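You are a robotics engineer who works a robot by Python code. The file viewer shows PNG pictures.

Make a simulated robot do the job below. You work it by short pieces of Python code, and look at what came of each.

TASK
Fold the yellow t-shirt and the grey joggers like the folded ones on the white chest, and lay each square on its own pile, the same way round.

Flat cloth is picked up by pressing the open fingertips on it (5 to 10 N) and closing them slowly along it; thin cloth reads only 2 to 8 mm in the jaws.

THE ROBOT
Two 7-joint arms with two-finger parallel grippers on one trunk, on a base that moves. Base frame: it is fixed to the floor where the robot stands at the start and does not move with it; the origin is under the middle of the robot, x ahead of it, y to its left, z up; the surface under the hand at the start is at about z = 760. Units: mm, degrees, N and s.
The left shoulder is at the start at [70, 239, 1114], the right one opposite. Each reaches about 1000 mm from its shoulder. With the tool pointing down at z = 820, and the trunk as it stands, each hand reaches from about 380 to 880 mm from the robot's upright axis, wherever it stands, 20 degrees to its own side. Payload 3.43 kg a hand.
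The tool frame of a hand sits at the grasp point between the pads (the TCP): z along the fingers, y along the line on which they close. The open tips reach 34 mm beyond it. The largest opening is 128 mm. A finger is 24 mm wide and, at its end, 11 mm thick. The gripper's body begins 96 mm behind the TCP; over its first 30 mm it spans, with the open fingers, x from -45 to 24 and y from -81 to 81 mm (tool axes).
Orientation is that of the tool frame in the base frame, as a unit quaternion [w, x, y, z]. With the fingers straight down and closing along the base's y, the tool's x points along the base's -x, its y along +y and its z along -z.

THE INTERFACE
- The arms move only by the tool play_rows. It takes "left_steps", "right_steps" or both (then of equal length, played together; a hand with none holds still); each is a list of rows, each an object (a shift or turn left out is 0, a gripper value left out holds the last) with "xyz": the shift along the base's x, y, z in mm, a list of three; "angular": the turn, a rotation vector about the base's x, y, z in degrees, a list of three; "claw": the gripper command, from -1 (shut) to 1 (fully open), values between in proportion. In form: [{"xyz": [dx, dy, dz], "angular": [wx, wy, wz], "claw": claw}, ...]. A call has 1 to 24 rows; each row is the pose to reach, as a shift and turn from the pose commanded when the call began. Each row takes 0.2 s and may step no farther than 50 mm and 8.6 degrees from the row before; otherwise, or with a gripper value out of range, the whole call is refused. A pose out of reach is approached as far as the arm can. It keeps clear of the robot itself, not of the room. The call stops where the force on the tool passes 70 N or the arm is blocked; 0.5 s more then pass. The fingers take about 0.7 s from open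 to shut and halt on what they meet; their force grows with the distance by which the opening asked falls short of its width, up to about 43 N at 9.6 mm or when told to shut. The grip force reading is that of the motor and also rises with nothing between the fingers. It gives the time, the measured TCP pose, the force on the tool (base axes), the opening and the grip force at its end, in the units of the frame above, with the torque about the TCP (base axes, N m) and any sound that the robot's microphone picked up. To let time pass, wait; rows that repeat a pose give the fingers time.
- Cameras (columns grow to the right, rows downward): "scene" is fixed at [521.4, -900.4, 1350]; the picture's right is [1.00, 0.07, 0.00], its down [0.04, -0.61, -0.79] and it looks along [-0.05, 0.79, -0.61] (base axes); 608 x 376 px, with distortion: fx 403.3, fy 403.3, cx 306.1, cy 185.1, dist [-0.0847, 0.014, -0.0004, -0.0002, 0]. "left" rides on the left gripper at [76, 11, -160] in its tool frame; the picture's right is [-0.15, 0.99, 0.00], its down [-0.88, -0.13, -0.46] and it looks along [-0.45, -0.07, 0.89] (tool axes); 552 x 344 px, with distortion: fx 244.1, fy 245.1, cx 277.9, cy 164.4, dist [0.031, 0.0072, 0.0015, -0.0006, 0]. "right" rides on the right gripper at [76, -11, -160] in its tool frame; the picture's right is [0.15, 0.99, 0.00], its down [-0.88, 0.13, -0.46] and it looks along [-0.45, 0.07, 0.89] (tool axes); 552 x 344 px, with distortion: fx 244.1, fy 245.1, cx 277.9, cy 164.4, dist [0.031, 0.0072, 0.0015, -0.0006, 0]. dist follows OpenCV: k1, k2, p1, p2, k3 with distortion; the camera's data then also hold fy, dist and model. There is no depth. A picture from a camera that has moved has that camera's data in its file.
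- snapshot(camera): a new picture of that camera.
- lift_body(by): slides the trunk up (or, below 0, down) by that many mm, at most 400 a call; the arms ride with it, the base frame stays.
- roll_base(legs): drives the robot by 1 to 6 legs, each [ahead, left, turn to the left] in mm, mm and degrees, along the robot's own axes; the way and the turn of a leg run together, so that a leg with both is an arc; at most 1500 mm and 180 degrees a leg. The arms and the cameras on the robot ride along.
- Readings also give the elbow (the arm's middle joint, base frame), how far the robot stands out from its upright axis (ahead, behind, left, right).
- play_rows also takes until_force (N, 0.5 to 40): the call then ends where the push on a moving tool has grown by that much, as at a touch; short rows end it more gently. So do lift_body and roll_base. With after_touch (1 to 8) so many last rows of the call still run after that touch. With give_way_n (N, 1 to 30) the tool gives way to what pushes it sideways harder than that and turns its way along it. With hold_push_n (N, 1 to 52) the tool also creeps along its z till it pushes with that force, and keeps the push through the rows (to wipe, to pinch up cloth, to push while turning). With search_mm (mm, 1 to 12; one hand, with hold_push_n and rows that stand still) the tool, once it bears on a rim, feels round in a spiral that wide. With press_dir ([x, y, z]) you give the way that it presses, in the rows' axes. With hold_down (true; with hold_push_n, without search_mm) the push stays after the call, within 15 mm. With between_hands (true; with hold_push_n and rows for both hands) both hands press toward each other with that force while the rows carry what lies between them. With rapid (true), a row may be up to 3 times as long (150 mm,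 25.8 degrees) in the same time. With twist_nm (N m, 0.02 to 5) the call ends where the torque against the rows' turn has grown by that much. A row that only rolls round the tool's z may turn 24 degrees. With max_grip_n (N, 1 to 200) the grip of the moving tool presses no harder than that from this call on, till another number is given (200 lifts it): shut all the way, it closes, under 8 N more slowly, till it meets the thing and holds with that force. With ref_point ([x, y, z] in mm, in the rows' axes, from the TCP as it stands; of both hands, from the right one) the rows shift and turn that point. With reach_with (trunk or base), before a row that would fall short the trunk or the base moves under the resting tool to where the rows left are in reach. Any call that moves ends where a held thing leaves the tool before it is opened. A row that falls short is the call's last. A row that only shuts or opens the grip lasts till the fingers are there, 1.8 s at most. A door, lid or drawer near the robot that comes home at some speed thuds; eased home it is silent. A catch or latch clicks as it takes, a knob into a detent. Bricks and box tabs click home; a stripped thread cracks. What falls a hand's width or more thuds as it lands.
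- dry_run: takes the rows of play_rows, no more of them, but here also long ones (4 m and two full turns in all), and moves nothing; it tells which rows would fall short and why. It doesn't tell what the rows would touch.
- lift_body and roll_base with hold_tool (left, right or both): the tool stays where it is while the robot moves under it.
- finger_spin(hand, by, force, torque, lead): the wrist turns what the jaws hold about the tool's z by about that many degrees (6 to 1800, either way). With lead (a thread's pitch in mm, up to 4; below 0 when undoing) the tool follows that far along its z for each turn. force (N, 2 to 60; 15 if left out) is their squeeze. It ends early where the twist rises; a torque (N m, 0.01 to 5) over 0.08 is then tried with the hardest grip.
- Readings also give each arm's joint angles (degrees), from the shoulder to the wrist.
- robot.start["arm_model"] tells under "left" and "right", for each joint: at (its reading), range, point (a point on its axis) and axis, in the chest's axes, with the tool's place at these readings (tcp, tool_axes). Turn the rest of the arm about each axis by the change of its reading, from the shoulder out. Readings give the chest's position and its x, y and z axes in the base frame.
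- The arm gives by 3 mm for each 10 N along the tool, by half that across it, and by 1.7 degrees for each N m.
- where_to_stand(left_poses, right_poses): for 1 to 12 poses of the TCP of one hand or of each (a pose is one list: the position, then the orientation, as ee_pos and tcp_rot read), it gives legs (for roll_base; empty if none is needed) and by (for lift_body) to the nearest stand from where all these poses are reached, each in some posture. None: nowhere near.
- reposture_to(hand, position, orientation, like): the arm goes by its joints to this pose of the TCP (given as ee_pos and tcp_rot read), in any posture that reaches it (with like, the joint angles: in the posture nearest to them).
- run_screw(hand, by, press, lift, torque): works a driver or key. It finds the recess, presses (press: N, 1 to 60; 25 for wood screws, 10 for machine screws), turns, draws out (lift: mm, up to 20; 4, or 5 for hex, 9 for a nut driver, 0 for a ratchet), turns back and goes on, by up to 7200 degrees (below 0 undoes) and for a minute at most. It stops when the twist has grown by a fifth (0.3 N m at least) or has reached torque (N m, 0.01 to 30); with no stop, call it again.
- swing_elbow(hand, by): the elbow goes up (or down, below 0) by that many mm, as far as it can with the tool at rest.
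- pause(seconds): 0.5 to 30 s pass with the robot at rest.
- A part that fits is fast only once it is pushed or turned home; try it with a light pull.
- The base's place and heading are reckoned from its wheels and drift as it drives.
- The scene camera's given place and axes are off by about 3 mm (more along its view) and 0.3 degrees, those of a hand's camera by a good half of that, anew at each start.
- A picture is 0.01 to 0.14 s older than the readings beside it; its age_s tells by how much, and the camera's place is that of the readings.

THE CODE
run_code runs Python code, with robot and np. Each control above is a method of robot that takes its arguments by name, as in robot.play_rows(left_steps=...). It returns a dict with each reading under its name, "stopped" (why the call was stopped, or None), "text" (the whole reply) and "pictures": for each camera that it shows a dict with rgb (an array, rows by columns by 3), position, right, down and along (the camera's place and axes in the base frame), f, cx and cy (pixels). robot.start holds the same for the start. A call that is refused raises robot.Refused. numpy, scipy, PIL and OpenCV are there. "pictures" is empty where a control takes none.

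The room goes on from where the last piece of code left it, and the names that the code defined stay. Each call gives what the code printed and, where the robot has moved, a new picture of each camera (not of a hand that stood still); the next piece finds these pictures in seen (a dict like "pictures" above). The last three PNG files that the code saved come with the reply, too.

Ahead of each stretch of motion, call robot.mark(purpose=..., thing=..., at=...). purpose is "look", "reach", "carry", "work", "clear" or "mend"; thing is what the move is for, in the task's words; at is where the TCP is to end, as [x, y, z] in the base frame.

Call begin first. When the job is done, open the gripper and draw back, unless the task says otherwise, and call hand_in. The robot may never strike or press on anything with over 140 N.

Request:
begin()

```text
The code runs in /workdir/runs/start0.
t: 0.0
left_ee_pos: [650.2, -31.3, 1010.8]
left_tcp_rot: [-0.001, -0.001, 1.0, 0.0]
left_contact_force: [0.0, 0.0, 0.0]
left_ft_torque: [0.0, 0.0, 0.0]
left_grip_width: 128.0
left_grasp_force: 0.0
left_joint angles: [102.4, 8.1, -88.6, 74.8, 101.0, -96.1, 67.5]
left_elbow: [489.0, 267.0, 1207.0]
right_ee_pos: [390.9, -458.3, 1044.8]
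right_tcp_rot: [-0.001, 0.0, 1.0, 0.001]
right_contact_force: [0.0, 0.0, 0.0]
right_ft_torque: [0.0, 0.0, 0.0]
right_grip_width: 128.0
right_grasp_force: 0.0
right_joint angles: [0.9, 111.9, 12.5, 124.9, -64.5, 87.9, -143.3]
right_elbow: [99.0, -634.0, 1281.0]
trunk travel left (down, up): [-594.0, 346.0]
robot x, y, heading: [3.1, 2.2, 0.2]
stands out: [700.0, 300.0, 330.0, 720.0]
chest position: [3.9, -2.1, 1113.9]
chest axes: [[1.0, 0.0001, -0.0035], [-0.0001, 1.0, 0.0019], [0.0035, -0.0019, 1.0]]
at 0 s; pictures: scene, right, left
```

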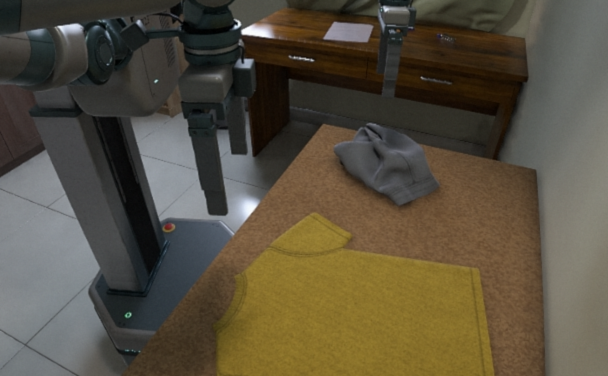

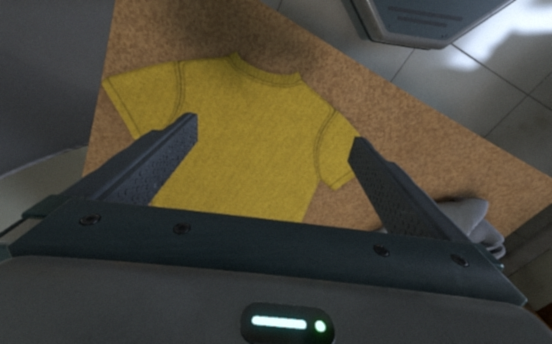

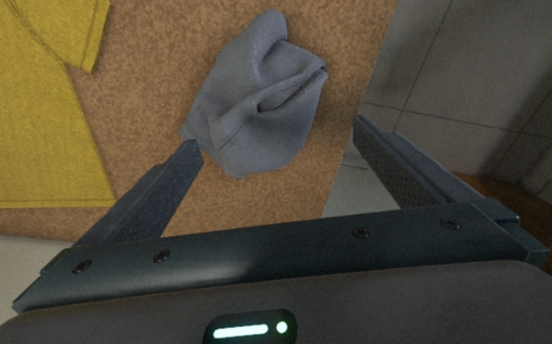

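```python
import numpy as np, cv2, json
from PIL import Image
print(robot.start.keys())
for k,v in robot.start['pictures'].items():
    print(k,{a:(b if a!='rgb' else b.shape) for a,b in v.items()})
print(json.dumps(robot.start['arm_model'],default=str))
print([m for m in dir(robot) if not m.startswith('_')])
for k,v in robot.start['pictures'].items():
    Image.fromarray(v['rgb']).resize((v['rgb'].shape[1]*2,v['rgb'].shape[0]*2),Image.LANCZOS).save(f'{k}0.png')
```

```text
dict_keys(['stopped', 'text', 't', 'left_ee_pos', 'left_tcp_rot', 'left_contact_force', 'left_ft_torque', 'left_grip_width', 'left_grasp_force', 'left_joint angles', 'left_elbow', 'right_ee_pos', 'right_tcp_rot', 'right_contact_force', 'right_ft_torque', 'right_grip_width', 'right_grasp_force', 'right_joint angles', 'right_elbow', 'trunk travel left (down, up)', 'robot x, y, heading', 'stands out', 'chest position', 'chest axes', 'pictures', 'arm_model'])
scene {'position': array([ 521.4, -900.4, 1350. ]), 'right': array([0.9978, 0.066 , 0.    ]), 'down': array([ 0.0403, -0.6095, -0.7918]), 'along': array([-0.0523,  0.7901, -0.6108]), 'f': 403.3, 'cx': 306.1, 'cy': 185.1, 'fy': 403.3, 'dist': array([-0.0847,  0.014 , -0.0004, -0.0002,  0.    ]), 'model': 'radial', 'age_s': 0.062, 'rgb': (376, 608, 3)}
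right {'position': array([ 316.5, -470. , 1204.5]), 'right': array([-0.1475,  0.989 ,  0.0022]), 'down': array([0.8817, 0.1305, 0.4534]), 'along': array([ 0.4481,  0.0688, -0.8913]), 'f': 244.1, 'cx': 277.9, 'cy': 164.4, 'fy': 245.1, 'dist': array([ 0.031 ,  0.0072,  0.0015, -0.0006,  0.    ]), 'model': 'radial', 'age_s': 0.079, 'rgb': (344, 552, 3)}
left {'position': array([ 575.4,  -20.1, 1170.4]), 'right': array([ 1.443e-01,  9.895e-01, -6.000e-04]), 'down': array([ 0.882 , -0.1283,  0.4534]), 'along': array([ 0.4485, -0.0659, -0.8914]), 'f': 244.1, 'cx': 277.9, 'cy': 164.4, 'fy': 245.1, 'dist': array([ 0.031 ,  0.0072,  0.0015, -0.0006,  0.    ]), 'model': 'radial', 'age_s': 0.092, 'rgb': (344, 552, 3)}
{"left": {"at": [102.36, 8.06, -88.57, 74.75, 100.98, -96.09, 67.55], "range": [[-66.0, 170.0], [-23.0, 147.0], [-147.0, 147.0], [2.0, 144.0], [-164.0, 164.0], [-115.0, 115.0], [-172.0, 172.0]], "point": [[66.1, 165.4, 0.3], [66.1, 241.6, 0.1], [190.3, 259.6, 27.8], [484.4, 269.5, 94.1], [554.7, 183.5, 112.4], [641.9, -26.6, 137.9], [642.2, -26.8, 82.9]], "axis": [[0.0, -1.0, 0.0019], [-0.2175, 0.0019, 0.9761], [-0.9664, -0.1406, -0.2151], [0.2208, -0.0267, -0.9749], [-0.3808, 0.9179, -0.1114], [-0.9235, -0.3836, -0.0034], [-0.0052, 0.0036, 1.0]], "slides": [false, false, false, false, false, false, false], "tcp": [643.1, -27.4, -98.1], "tool_axes": [[-1.0, -0.0018, -0.0052], [-0.0018, 1.0, -0.0036], [0.0052, -0.0036, -1.0]]}, "right": {"at": [0.93, 111.95, 12.54, 124.91, -64.52, 87.86, -143.32], "range": [[-66.0, 170.0], [-23.0, 147.0], [-147.0, 147.0], [2.0, 144.0], [-164.0, 164.0], [-115.0, 115.0], [-172.0, 172.0]], "point": [[66.1, -161.2, 0.9], [66.1, -237.3, 1.0], [65.1, -356.4, 49.3], [94.7, -631.7, 169.1], [198.9, -590.6, 179.6], [382.3, -453.9, 171.7], [382.6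, -454.0, 116.7]], "axis": [[0.0, -1.0, 0.0019], [-0.9998, 0.0, -0.0197], [-0.0074, -0.9268, 0.3754], [-0.2348, 0.3665, 0.9003], [0.8013, 0.5973, -0.0342], [-0.5978, 0.8016, -0.0045], [0.0052, -0.0018, -1.0]], "slides": [false, false, false, false, false, false, false], "tcp": [383.6, -454.3, -64.3], "tool_axes": [[-1.0, -0.0007, -0.0052], [-0.0006, 1.0, -0.0018], [0.0052, -0.0018, -1.0]]}}
['Refused', 'start']
at 0 s; pictures: scene0.png, right0.png, left0.png
```

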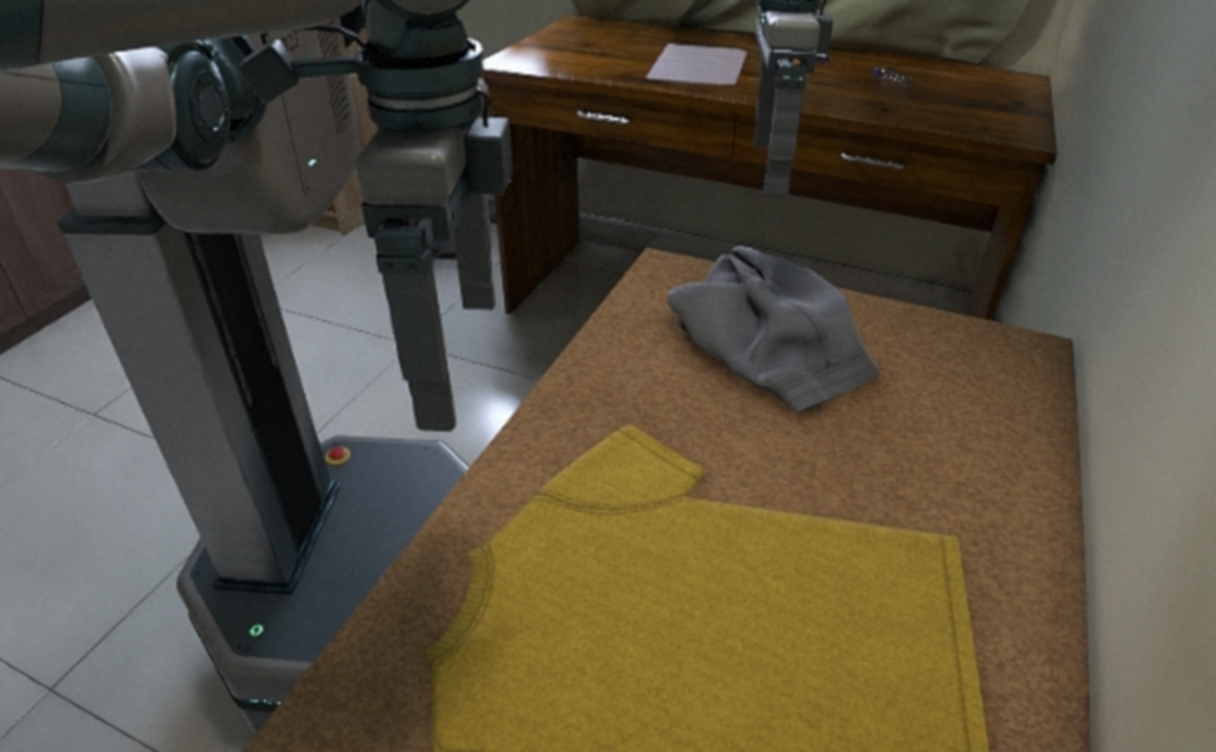

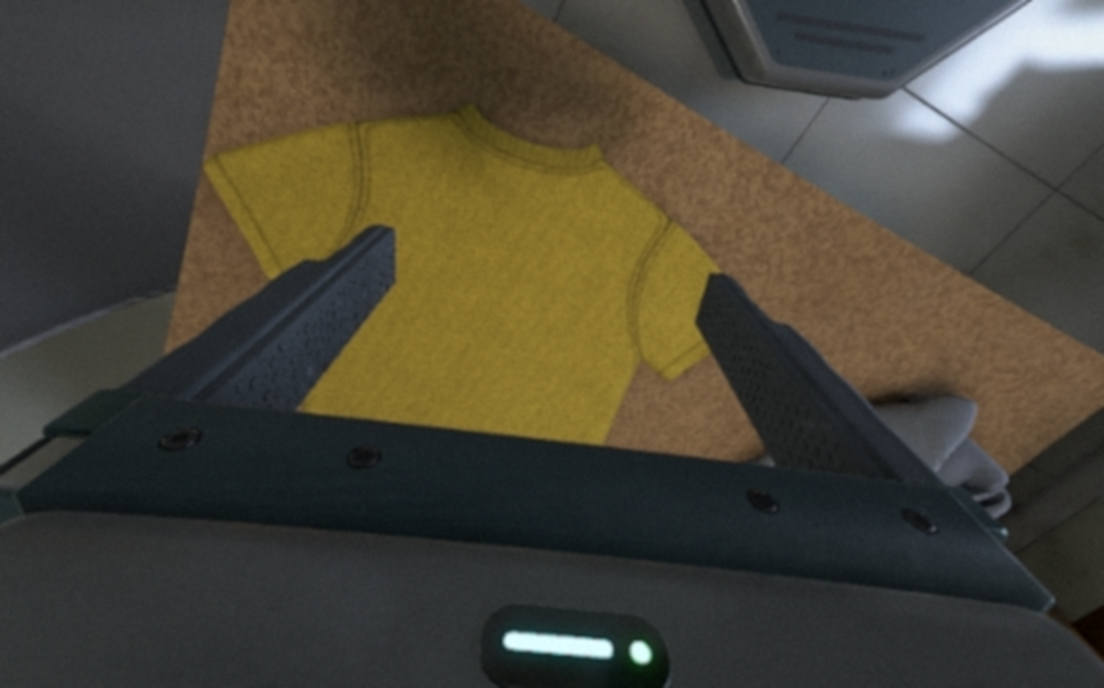

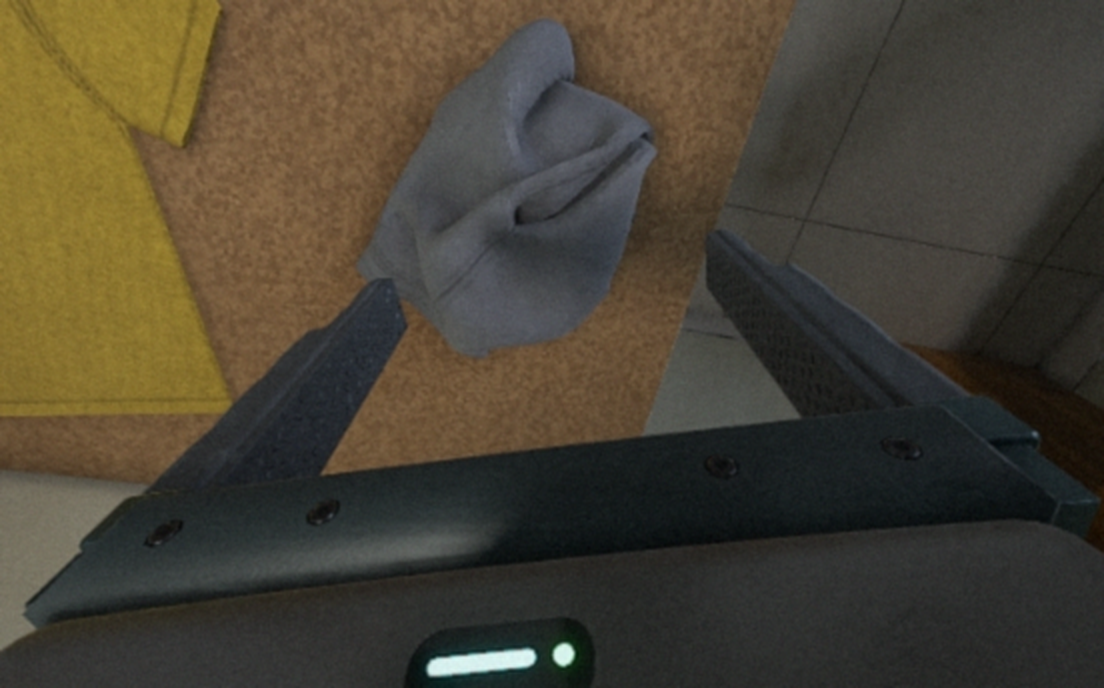

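```python
import time
from scipy.spatial.transform import Rotation as Rot
def KD(p):
    return np.array([[p['f'],0,p['cx']],[0,p['fy'],p['cy']],[0,0,1.]]), np.array(p['dist'],float)
def Rc(p): return np.array([p['right'],p['down'],p['along']],float)
def proj(p,P):
    P=np.asarray(P,float); sh=P.shape[:-1]; P=P.reshape(-1,3)
    c=(P-p['position'])@Rc(p).T
    z=np.where(c[:,2]>1e-3,c[:,2],np.nan)
    x=c[:,0]/z;y=c[:,1]/z; k1,k2,p1,p2,k3=p['dist']; r2=x*x+y*y
    s=1+k1*r2+k2*r2**2+k3*r2**3
    xd=x*s+2*p1*x*y+p2*(r2+2*x*x); yd=y*s+p1*(r2+2*y*y)+2*p2*x*y
    uv=np.stack([p['f']*xd+p['cx'],p['fy']*yd+p['cy']],-1)
    uv[r2>3]=np.nan
    return uv.reshape(sh+(2,))
def ray(p,u,v):
    K,D=KD(p); n=cv2.undistortPointsIter(np.array([[[u,v]]],float),K,D,None,None,(3,50,1e-9))[0,0]
    d=np.array([n[0],n[1],1])@Rc(p); return d/np.linalg.norm(d)
def bp(p,u,v,z=760):
    d=ray(p,u,v); return p['position']+d*(z-p['position'][2])/d[2]
def tri(obs):
    A=np.zeros((3,3));b=np.zeros(3)
    for p,u,v in obs:
        d=ray(p,u,v);M=np.eye(3)-np.outer(d,d);A+=M;b+=M@p['position']
    X=np.linalg.solve(A,b)
    return X,[float(np.linalg.norm(np.cross(X-p['position'],ray(p,u,v)))) for p,u,v in obs]
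def ortho(p,z=760,xr=(100,1100),yr=(-1100,400),s=1.0,grid=100):
    # picture: up=+x, left=+y
    xs=np.arange(xr[1],xr[0],-1/s); ys=np.arange(yr[1],yr[0],-1/s)
    Y,X=np.meshgrid(ys,xs); uv=proj(p,np.stack([X,Y,np.full_like(X,z)],-1))
    uv=np.nan_to_num(uv,nan=-10).astype(np.float32)
    im=cv2.remap(p['rgb'],uv[...,0],uv[...,1],cv2.INTER_CUBIC)
    if grid:
        ov=im.copy()
        for x in range(int(np.ceil(xr[0]/grid))*grid,int(xr[1])+1,grid):
            r=int((xr[1]-x)*s); cv2.line(ov,(0,r),(im.shape[1],r),(0,255,255),1)
        for y in range(int(np.ceil(yr[0]/grid))*grid,int(yr[1])+1,grid):
            c=int((yr[1]-y)*s); cv2.line(ov,(c,0),(c,im.shape[0]),(0,255,255),1)
        im=cv2.addWeighted(im,.78,ov,.22,0)
        for x in range(int(np.ceil(xr[0]/grid))*grid,int(xr[1])+1,grid):
            cv2.putText(im,str(x),(2,int((xr[1]-x)*s)-2),0,.4,(255,255,255),1)
        for y in range(int(np.ceil(yr[0]/grid))*grid,int(yr[1])+1,grid):
            cv2.putText(im,str(y),(int((yr[1]-y)*s)+2,12),0,.4,(255,255,255),1)
    return im
def save(im,n): Image.fromarray(im).save(n)
P0=robot.start['pictures']
for k in P0: save(ortho(P0[k],s=0.8),f'o_{k}.png')
print(tri([(P0['scene'],351,235),(P0['left'],91,73.5),(P0['right'],335,190)]))
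print(tri([(P0['scene'],479,268.5),(P0['left'],118,206)]))
```

```text
(array([ 578.37690553, -308.21859048,  768.39685224]), [4.411050109986658, 4.889912517231085, 0.5469900562648042])
(array([ 820.88692997, -379.16895141,  764.71624198]), [3.6981417346314323, 3.6981417346314545])
at 0 s; pictures: o_scene.png, o_right.png, o_left.png
```

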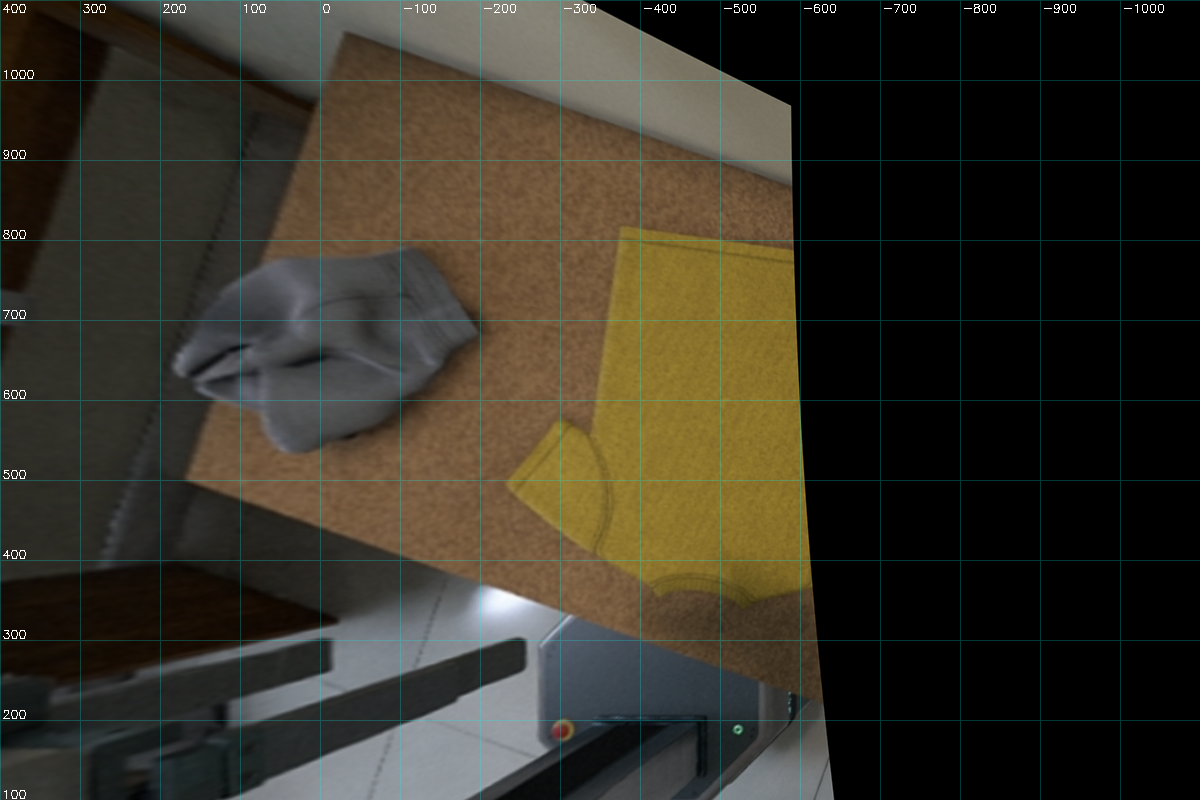

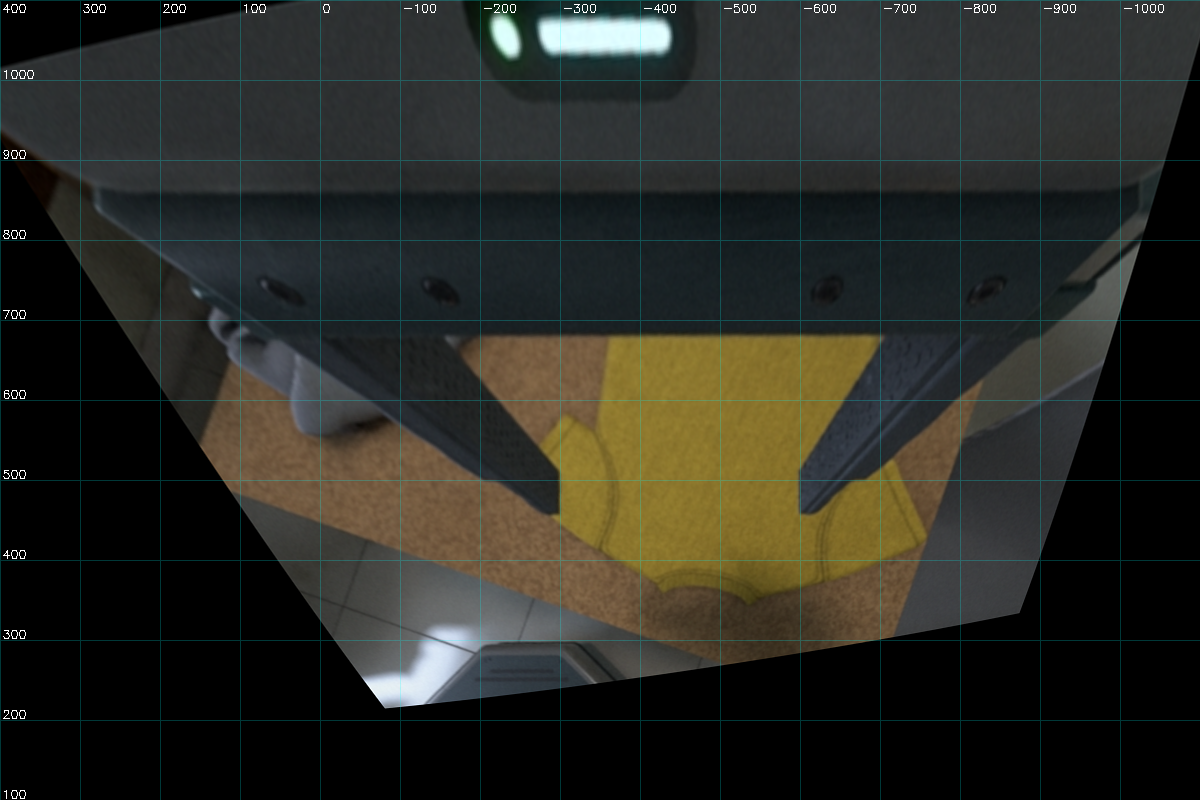

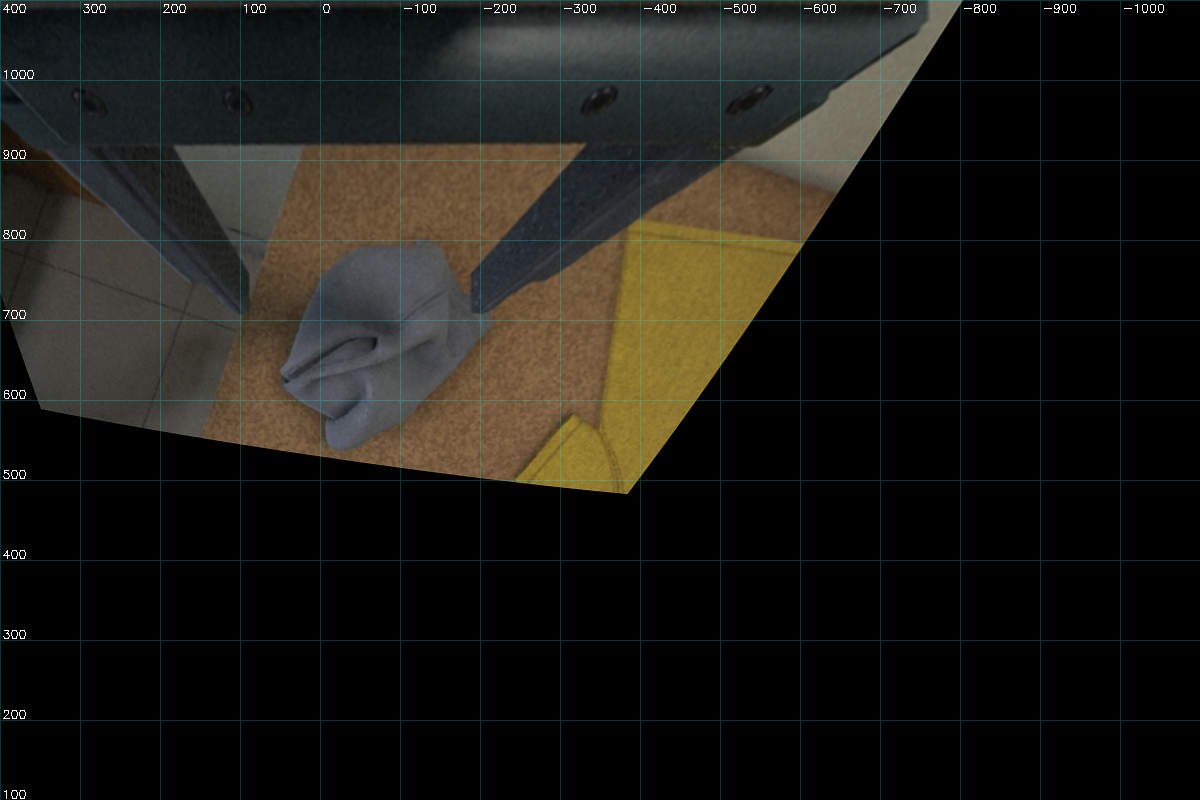

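```python
R0=Rot.from_matrix(np.diag([-1.,1,-1]))
def ori(yaw=0,pitch=0,roll=0):
    # pitch>0: fingers lean forward (along yaw); roll>0: fingers lean to the left
    return Rot.from_euler('z',yaw,degrees=True)*Rot.from_euler('y',-pitch,degrees=True)*Rot.from_euler('x',roll,degrees=True)*R0
def q2R(q): return Rot.from_quat([q[1],q[2],q[3],q[0]])
def R2q(R): x,y,z,w=R.as_quat(); return [float(w),float(x),float(y),float(z)]
S={'last':robot.start}
CL={'left':1.0,'right':1.0}
def cur(h): r=S['last']; return np.array(r[h+'_ee_pos'],float),q2R(r[h+'_tcp_rot'])
def claw(w): return float(np.clip(w/64-1,-1,1))
def show(r,hs=('left','right')):
    print('t',r['t'],'stopped',r['stopped'],'base',r['robot x, y, heading'],'chest z',r['chest position'][2])
    for h in hs: print(' ',h,r[h+'_ee_pos'],'F',r[h+'_contact_force'],'w',r[h+'_grip_width'],'g',r[h+'_grasp_force'],'J',r[h+'_joint angles'],'E',r[h+'_elbow'])
def rows_from(h,poses):
    p0,r0=cur(h); out=[]
    for p,R,c in poses:
        d={'xyz':[float(a) for a in np.asarray(p,float)-p0],'angular':[float(a) for a in (R*r0.inv()).as_rotvec(degrees=True)]}
        if c is not None: d['claw']=float(c)
        out.append(d)
    return out
def interp(W,step=45,astep=8):
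    # W: {hand:[(p,R,width or None),...]} equal numbers of waypoints
    out={h:[] for h in W}; n=len(next(iter(W.values())))
    prev={h:cur(h)+(CL[h],) for h in W}
    for i in range(n):
        N=1; tg={}
        for h in W:
            p,R,w=W[h][i]; p=prev[h][0] if p is None else np.asarray(p,float); R=prev[h][1] if R is None else R
            c=prev[h][2] if w is None else claw(w); tg[h]=(p,R,c)
            st=step[i] if hasattr(step,'__len__') else step
            N=max(N,int(np.ceil(np.linalg.norm(p-prev[h][0])/st)),int(np.ceil(np.degrees((R*prev[h][1].inv()).magnitude())/astep)))
        for h in W:
            a,b=prev[h],tg[h]; rv=(b[1]*a[1].inv()).as_rotvec()
            for k in range(1,N+1):
                t=k/N; out[h].append((a[0]+(b[0]-a[0])*t,Rot.from_rotvec(rv*t)*a[1],a[2]+(b[2]-a[2])*t))
        prev=tg
    return out
def play(PS,quiet=False,**kw):
    n=len(next(iter(PS.values()))); nch=int(np.ceil(n/24)); sz=int(np.ceil(n/nch))
    for i in range(0,n,sz):
        args={h+'_steps':rows_from(h,PS[h][i:i+sz]) for h in PS}
        r=robot.play_rows(**args,**kw); S['last']=r
        for h in PS:
            c=PS[h][min(i+sz,n)-1][2]
            if c is not None: CL[h]=c
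        if r['stopped']: break
    if not quiet: show(r,tuple(PS))
    return r
def go(left=None,right=None,step=45,astep=8,**kw):
    W={h:w for h,w in (('left',left),('right',right)) if w is not None}
    return play(interp(W,step,astep),**kw)
def dry(left=None,right=None):
    a={}
    for h,w in (('left',left),('right',right)):
        if w is not None: a[h+'_steps']=rows_from(h,[(p,R,None) for p,R,*_ in w])
    r=robot.dry_run(**a); print(r['text']); return r
r=dry(right=[([330,-720,1150],ori(-120,48))])
```

```text
every row is in reach
at 0 s; pictures: scene
```

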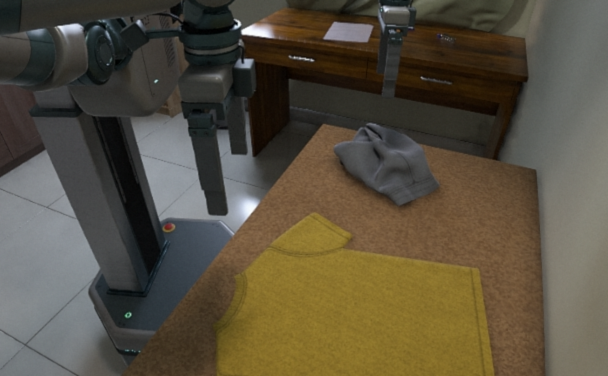

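```python
robot.mark(purpose='look',thing='white chest',at=[330,-700,1150])
r=go(right=[([330,-700,1150],ori(-120,48),None)])
print(r['pictures'].keys())
def big(p,n,s=2,rot=False,crop=None):
    im=p['rgb']
    if crop: im=im[crop[1]:crop[3],crop[0]:crop[2]]
    im=cv2.resize(im,None,fx=s,fy=s,interpolation=cv2.INTER_CUBIC)
    if rot: im=im[::-1,::-1]
    save(np.ascontiguousarray(im),n)
def snap(c): return robot.snapshot(camera=c)['pictures'][c]
L1=snap('right'); big(L1,'a.png',rot=True)
```

```text
t 3.9 stopped None base [3.1, 2.2, 0.2] chest z 1113.3
  right [329.4, -699.6, 1150.2] F [0.8, 0.3, -2.3] w 128.0 g 0.0 J [3.3, 131.5, -11.2, 109.7, -88.7, 103.3, -50.3] E [86.0, -565.0, 1394.0]
dict_keys([])
at 4 s; pictures: scene, right, a.png
```

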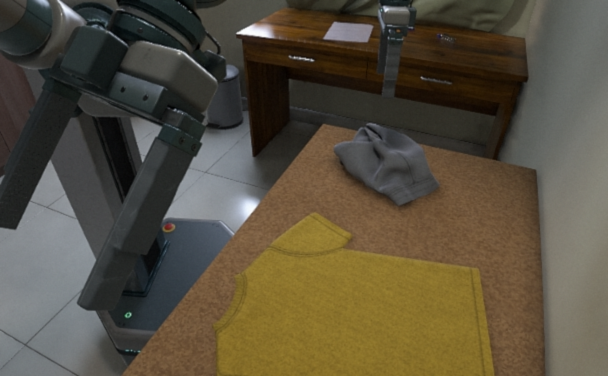

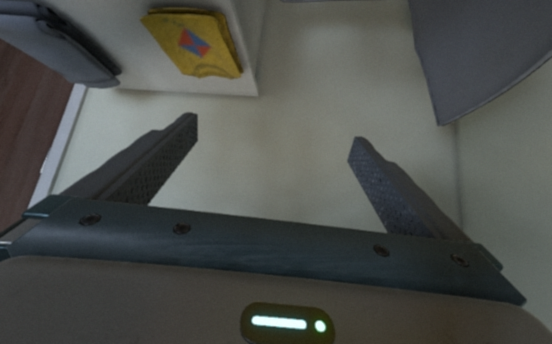

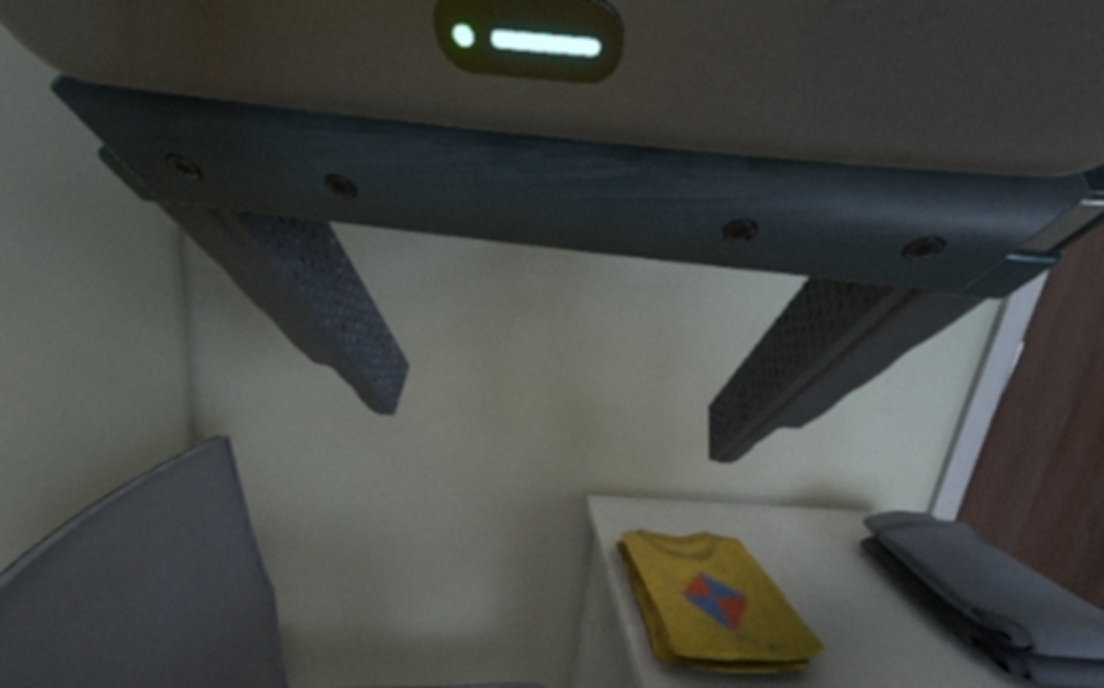

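```python
print(L1['position'])
for z in (600,750,850):
    print(z,[bp(L1,u,v,z).round()[:2] for u,v in [(258,96),(241,77),(183,75),(141,20),(218,14),(120,84),(0,35),(75,85)]])
save(ortho(L1,750,(-700,700),(-1700,-500),s=0.7),'a.png')
```

```text
[ 405.8 -547.4 1199.9]
600 [array([ -172., -1428.]), array([ -170., -1277.]), array([ -417., -1197.]), array([-326., -932.]), array([ -66., -990.]), array([ -798., -1171.]), array([-944., -824.]), array([-1063., -1116.])]
750 [array([  -28., -1208.]), array([  -26., -1094.]), array([ -211., -1035.]), array([-143., -836.]), array([  52., -879.]), array([ -497., -1015.]), array([-607., -755.]), array([-696., -974.])]
850 [array([   69., -1061.]), array([  70., -973.]), array([ -74., -926.]), array([ -21., -772.]), array([ 131., -805.]), array([-296., -911.]), array([-382., -709.]), array([-451., -879.])]
at 4 s; pictures: a.png
```

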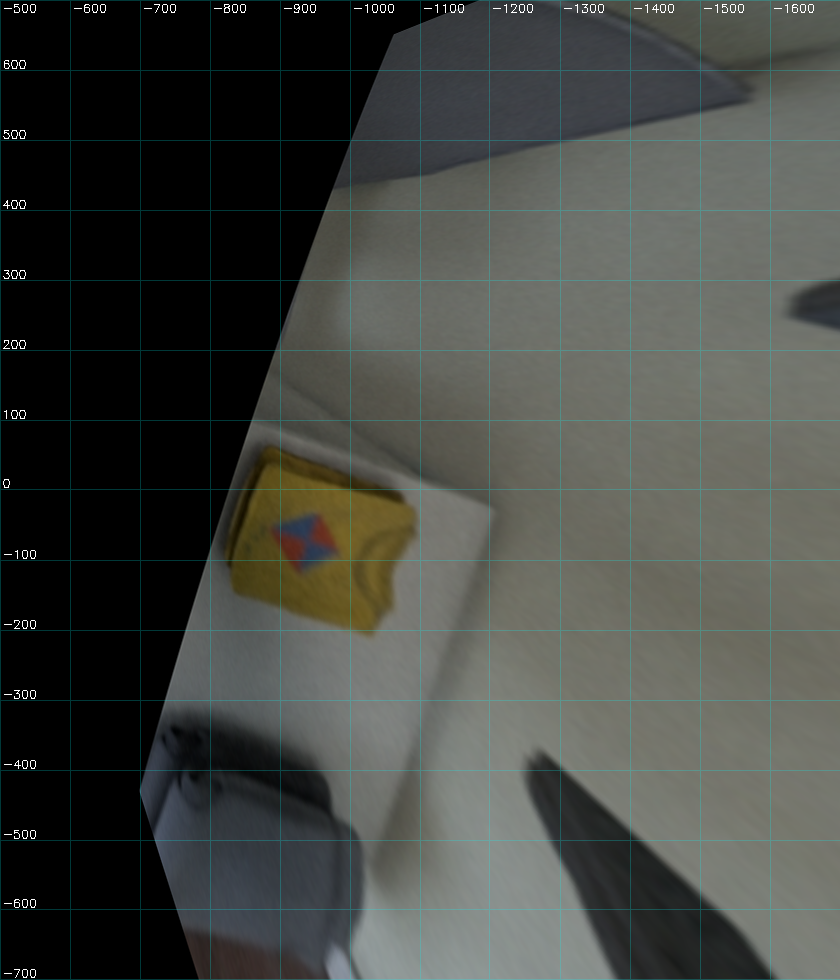

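```python
for p,y,pt in [([-150,-720,1120],-115,20),([-80,-740,1120],-120,20),([0,-750,1130],-125,22)]:
    dry(right=[(p,ori(y,pt))])
```

```text
right hand would fall short: row 1 (row 1: joint 2, 6 at its end (1 is at the shoulder); short by 112.0 mm and 7.0 degrees; another posture of the arm reaches the last pose; with reach_with the robot looks for a place from which the rows are in reach)
right hand would fall short: row 1 (row 1: joint 2, 6 at its end (1 is at the shoulder); short by 16.0 mm and 1.0 degrees; another posture of the arm reaches the last pose; with reach_with the robot looks for a place from which the rows are in reach)
every row is in reach
at 4 s; pictures: scene
```

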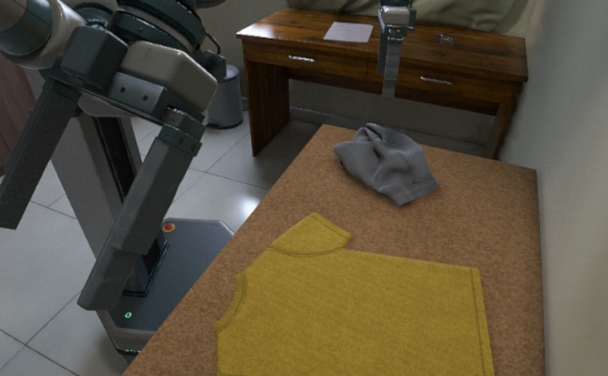

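```python
robot.mark(purpose='look',thing='folded ones on the white chest',at=[0,-750,1130])
r=go(right=[([0,-750,1130],ori(-127,18),None)])
L2=snap('right'); big(L2,'a.png',s=3,rot=True,crop=(0,0,552,230))
save(ortho(L2,750,(-700,500),(-1400,-400),s=0.9),'b.png')
```

```text
t 6.1 stopped None base [3.1, 2.2, 0.2] chest z 1113.0
  right [1.1, -750.0, 1129.3] F [0.2, 0.1, -1.3] w 128.0 g 0.0 J [62.5, 146.9, -56.2, 107.2, -80.8, 100.4, -87.0] E [-227.0, -496.0, 1288.0]
at 6 s; pictures: scene, right, a.png, b.png
```

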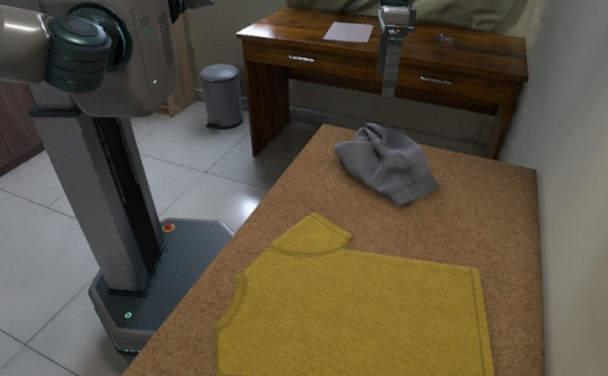

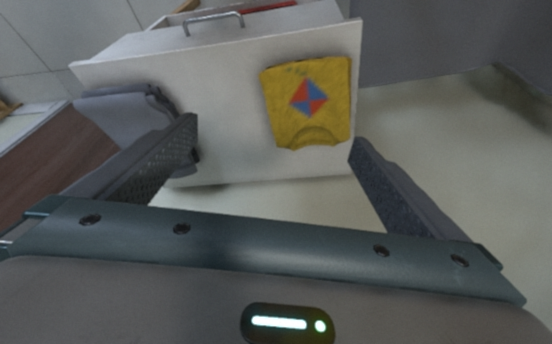

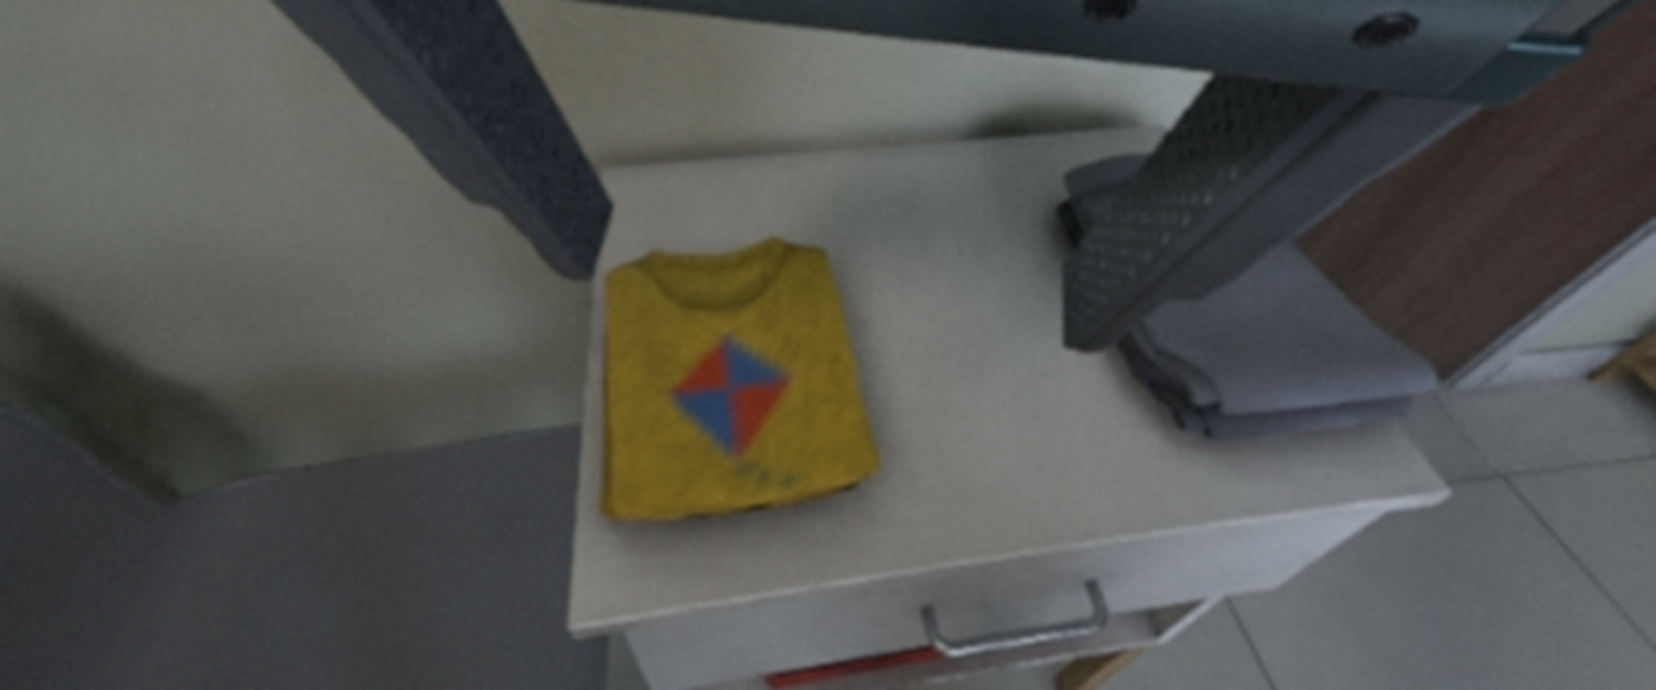

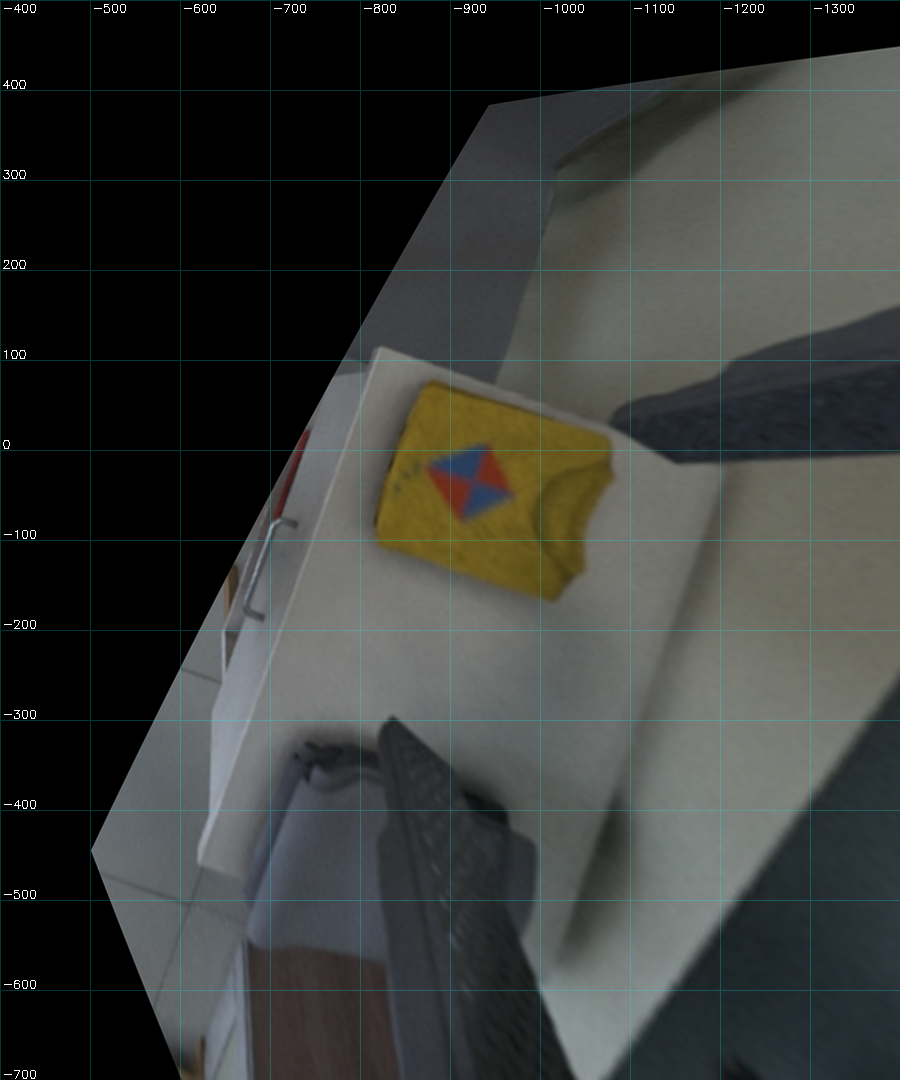

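```python
TH=np.radians(-19.5); U=np.array([np.cos(TH),np.sin(TH),0]); V=np.array([-np.sin(TH),np.cos(TH),0])
def uv(P): P=np.asarray(P,float); return np.array([P[:2]@U[:2],P[:2]@V[:2],P[2] if len(P)>2 else 0])
def W_(u,v,z): return U*u+V*v+np.array([0,0,z])
def a2(x,y): return (552-x/3-.5,230-y/3-.5)
def a1(x,y): return (552-x/2-.5,344-y/2-.5)
for n,p1,p2 in [('kite c',(716,597),(729,386)),('kite top',(702,571),(727,337)),('kite bot',(735,631),(735,460)),('fr R',(823,648),(880,468)),('bk R',(738,540),(825,248)),('fr L',(670,655),(612,518)),('jog bk L',(865,522),(1063,178)),('jog fr L',(1030,650),(1220,412))]:
    X,e=tri([(L1,*a1(*p1)),(L2,*a2(*p2))]); print(n,X.round(),uv(X).round(),np.round(e,1))
def enh(p,crop,s,n,g=0.7,rot=True):
    im=p['rgb'][crop[1]:crop[3],crop[0]:crop[2]].astype(float)
    lo,hi=np.percentile(im,[0.5,99.5]); im=np.clip((im-lo)/(hi-lo),0,1)**g*255
    im=cv2.resize(im.astype(np.uint8),None,fx=s,fy=s,interpolation=cv2.INTER_CUBIC)
    if rot: im=im[::-1,::-1]
    save(np.ascontiguousarray(im),n)
def snapn(c,n=4):
    ps=[snap(c) for _ in range(n)]; p=dict(ps[-1]); p['rgb']=np.mean([q['rgb'] for q in ps],0).round().astype(np.uint8); return p
L2=snapn('right')
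enh(L1,(0,0,150,110),7,'a.png'); enh(L2,(60,70,220,190),7,'b.png'); enh(L1,(130,0,260,100),7,'c.png')
```

```text
kite c [ -26. -900.  796.] [ 276. -857.  796.] [1.8 1.8]
kite top [ -41. -939.  798.] [ 275. -898.  798.] [0.2 0.2]
kite bot [  -8. -850.  798.] [ 277. -804.  798.] [0.3 0.3]
fr R [ -89. -804.  795.] [ 184. -788.  795.] [0.8 0.8]
bk R [-150. -985.  792.] [ 187. -979.  792.] [1.3 1.3]
fr L [  73. -858.  784.] [ 355. -784.  784.] [0.5 0.5]
jog bk L [-377. -950.  807.] [  -38. -1022.   807.] [1.5 1.5]
jog fr L [-318. -728.  802.] [ -57. -793.  802.] [1.4 1.4]
at 6 s; pictures: a.png, b.png, c.png
```

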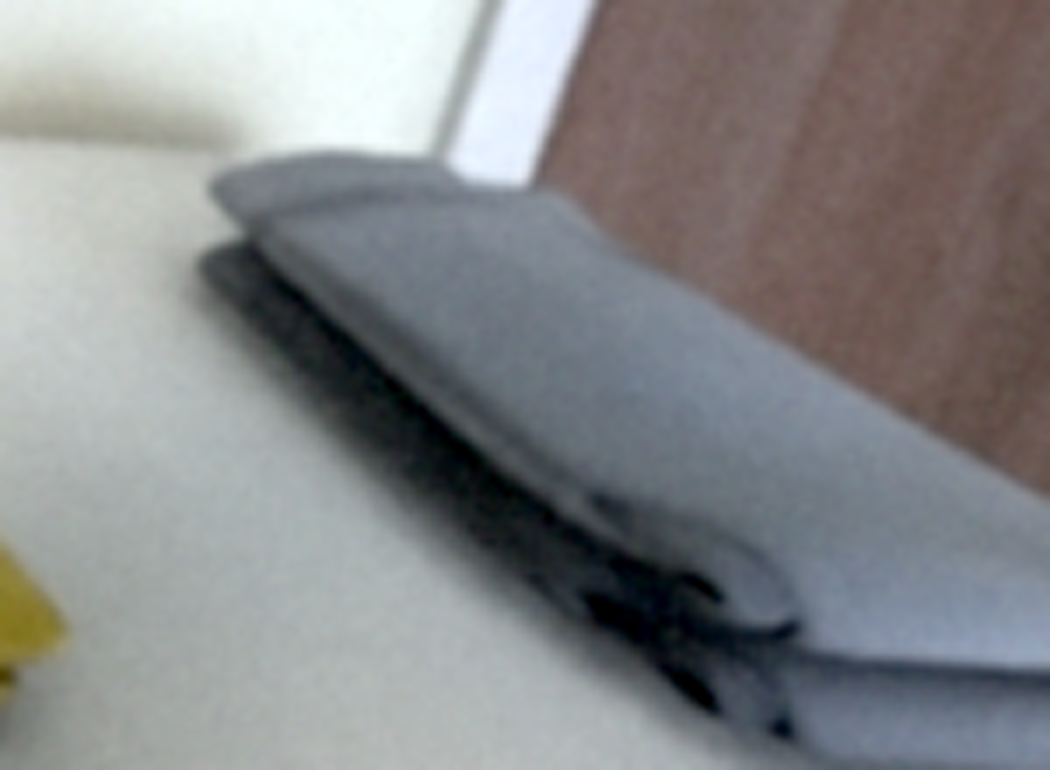

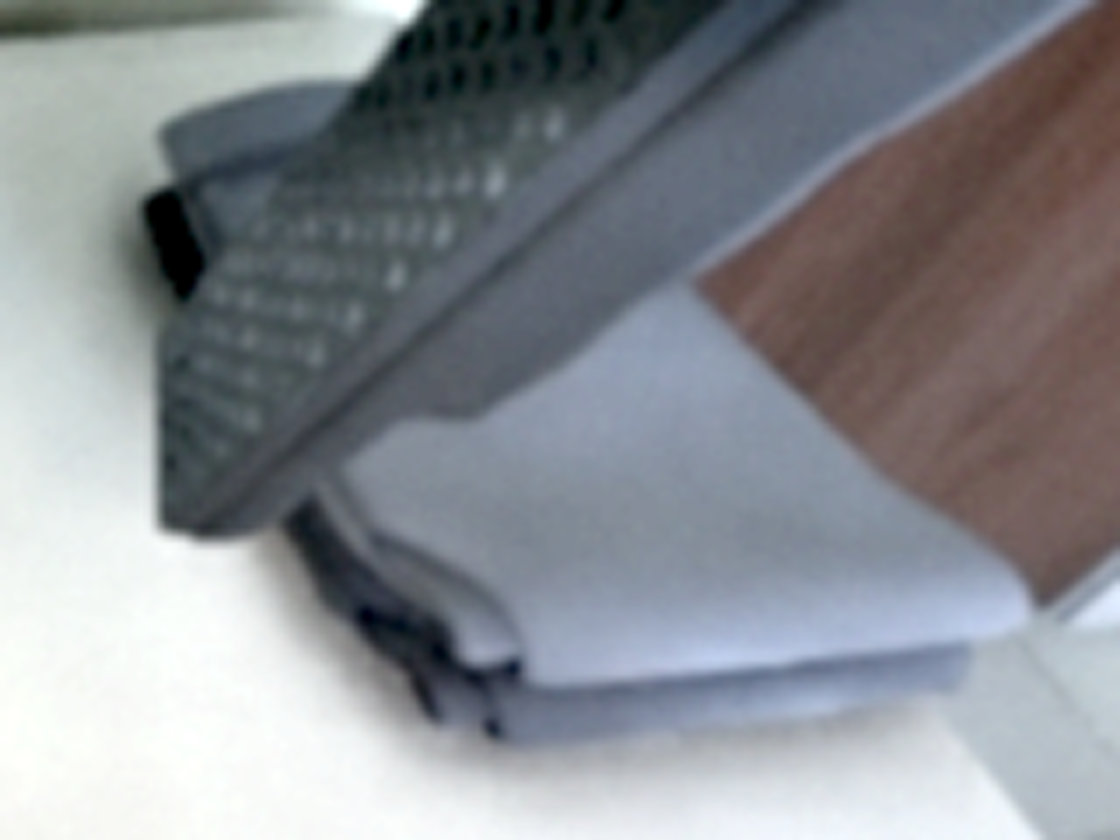

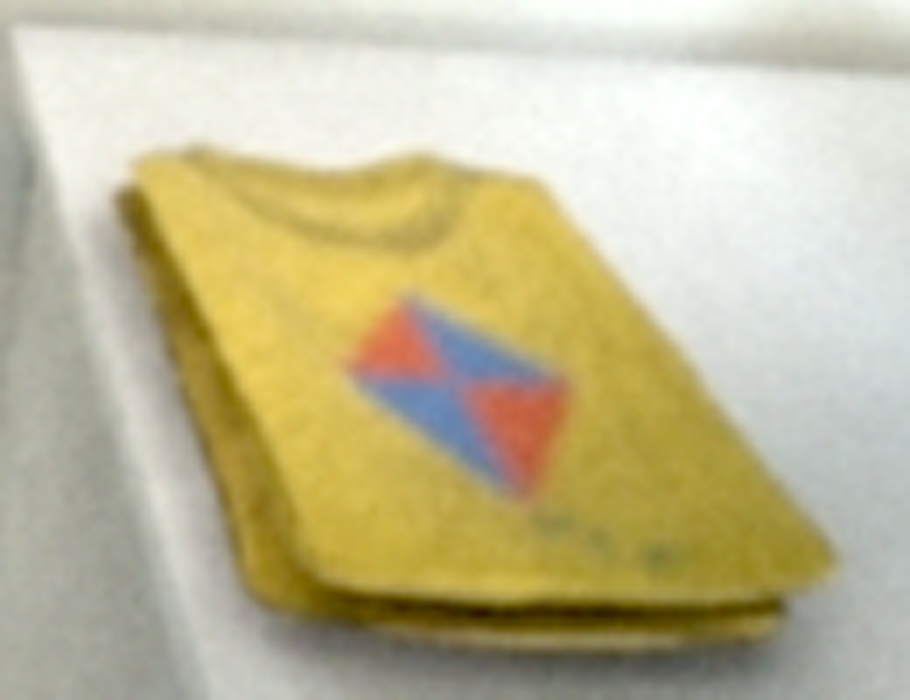

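```python
def orthoF(p,z,O,ang,ar,br,s=2.0,grid=50,gain=1.0):
    # picture up = direction ang (a), left = ang+90 (b); origin O
    A=np.array([np.cos(np.radians(ang)),np.sin(np.radians(ang)),0]);B=np.array([-A[1],A[0],0])
    a=ar[1]-np.arange(int((ar[1]-ar[0])*s))/s; b=br[1]-np.arange(int((br[1]-br[0])*s))/s
    Bm,Am=np.meshgrid(b,a); P=np.array([O[0],O[1],z])+Am[...,None]*A+Bm[...,None]*B
    m=np.nan_to_num(proj(p,P),nan=-10).astype(np.float32)
    im=cv2.remap(p['rgb'],m[...,0],m[...,1],cv2.INTER_CUBIC); im=np.clip(im*float(gain),0,255).astype(np.uint8)
    if grid:
        ov=im.copy(); xs=range(int(np.ceil(ar[0]/grid))*grid,int(ar[1])+1,grid); ys=range(int(np.ceil(br[0]/grid))*grid,int(br[1])+1,grid)
        for x in xs: r=int(round((ar[1]-x)*s)); cv2.line(ov,(0,r),(im.shape[1],r),(0,255,255),1)
        for y in ys: c=int(round((br[1]-y)*s)); cv2.line(ov,(c,0),(c,im.shape[0]),(0,255,255),1)
        im=cv2.addWeighted(im,.82,ov,.18,0)
        for x in xs: cv2.putText(im,str(x),(2,int((ar[1]-x)*s)-2),0,.4,(255,255,255),1)
        for y in ys: cv2.putText(im,str(y),(int((br[1]-y)*s)+2,12),0,.4,(255,255,255),1)
    return im
# chest frame: a=-v, b=u
save(np.hstack([orthoF(p,796,(0,0),-109.5,(700,1100),(130,420),2.2,gain=1.3) for p in (L1,L2)]),'a.png')
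save(np.hstack([orthoF(p,810,(0,0),-109.5,(700,1100),(-270,30),2.2,gain=1.5) for p in (L1,L2)]),'b.png')
for z in (730,740,750,760,770):
    print(z,[uv(bp(L1,u,v,z)).round()[:2] for u,v in [(258,96),(232,0)]],[uv(bp(L2,*a2(u,v),z)).round()[:2] for u,v in [(570,627),(1450,490),(620,168),(1160,125)]])
save(np.hstack([orthoF(P0[k],764,(0,0),-8,(380,920),(-720,-130),1.0,gain=1.3) for k in ('scene','right','left')]),'c.png')
```

```text
730 [array([  369., -1182.]), array([ 377., -795.])] [array([ 387., -744.]), array([-246., -745.]), array([  369., -1165.]), array([ -239., -1170.])]
740 [array([  373., -1165.]), array([ 381., -786.])] [array([ 385., -741.]), array([-236., -742.]), array([  367., -1154.]), array([ -230., -1159.])]
750 [array([  377., -1148.]), array([ 385., -777.])] [array([ 383., -738.]), array([-226., -739.]), array([  366., -1143.]), array([ -220., -1148.])]
760 [array([  381., -1131.]), array([ 389., -768.])] [array([ 381., -735.]), array([-216., -736.]), array([  364., -1132.]), array([ -210., -1136.])]
770 [array([  386., -1114.]), array([ 393., -759.])] [array([ 379., -732.]), array([-207., -733.]), array([  362., -1121.]), array([ -200., -1125.])]
at 6 s; pictures: a.png, b.png, c.png
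```

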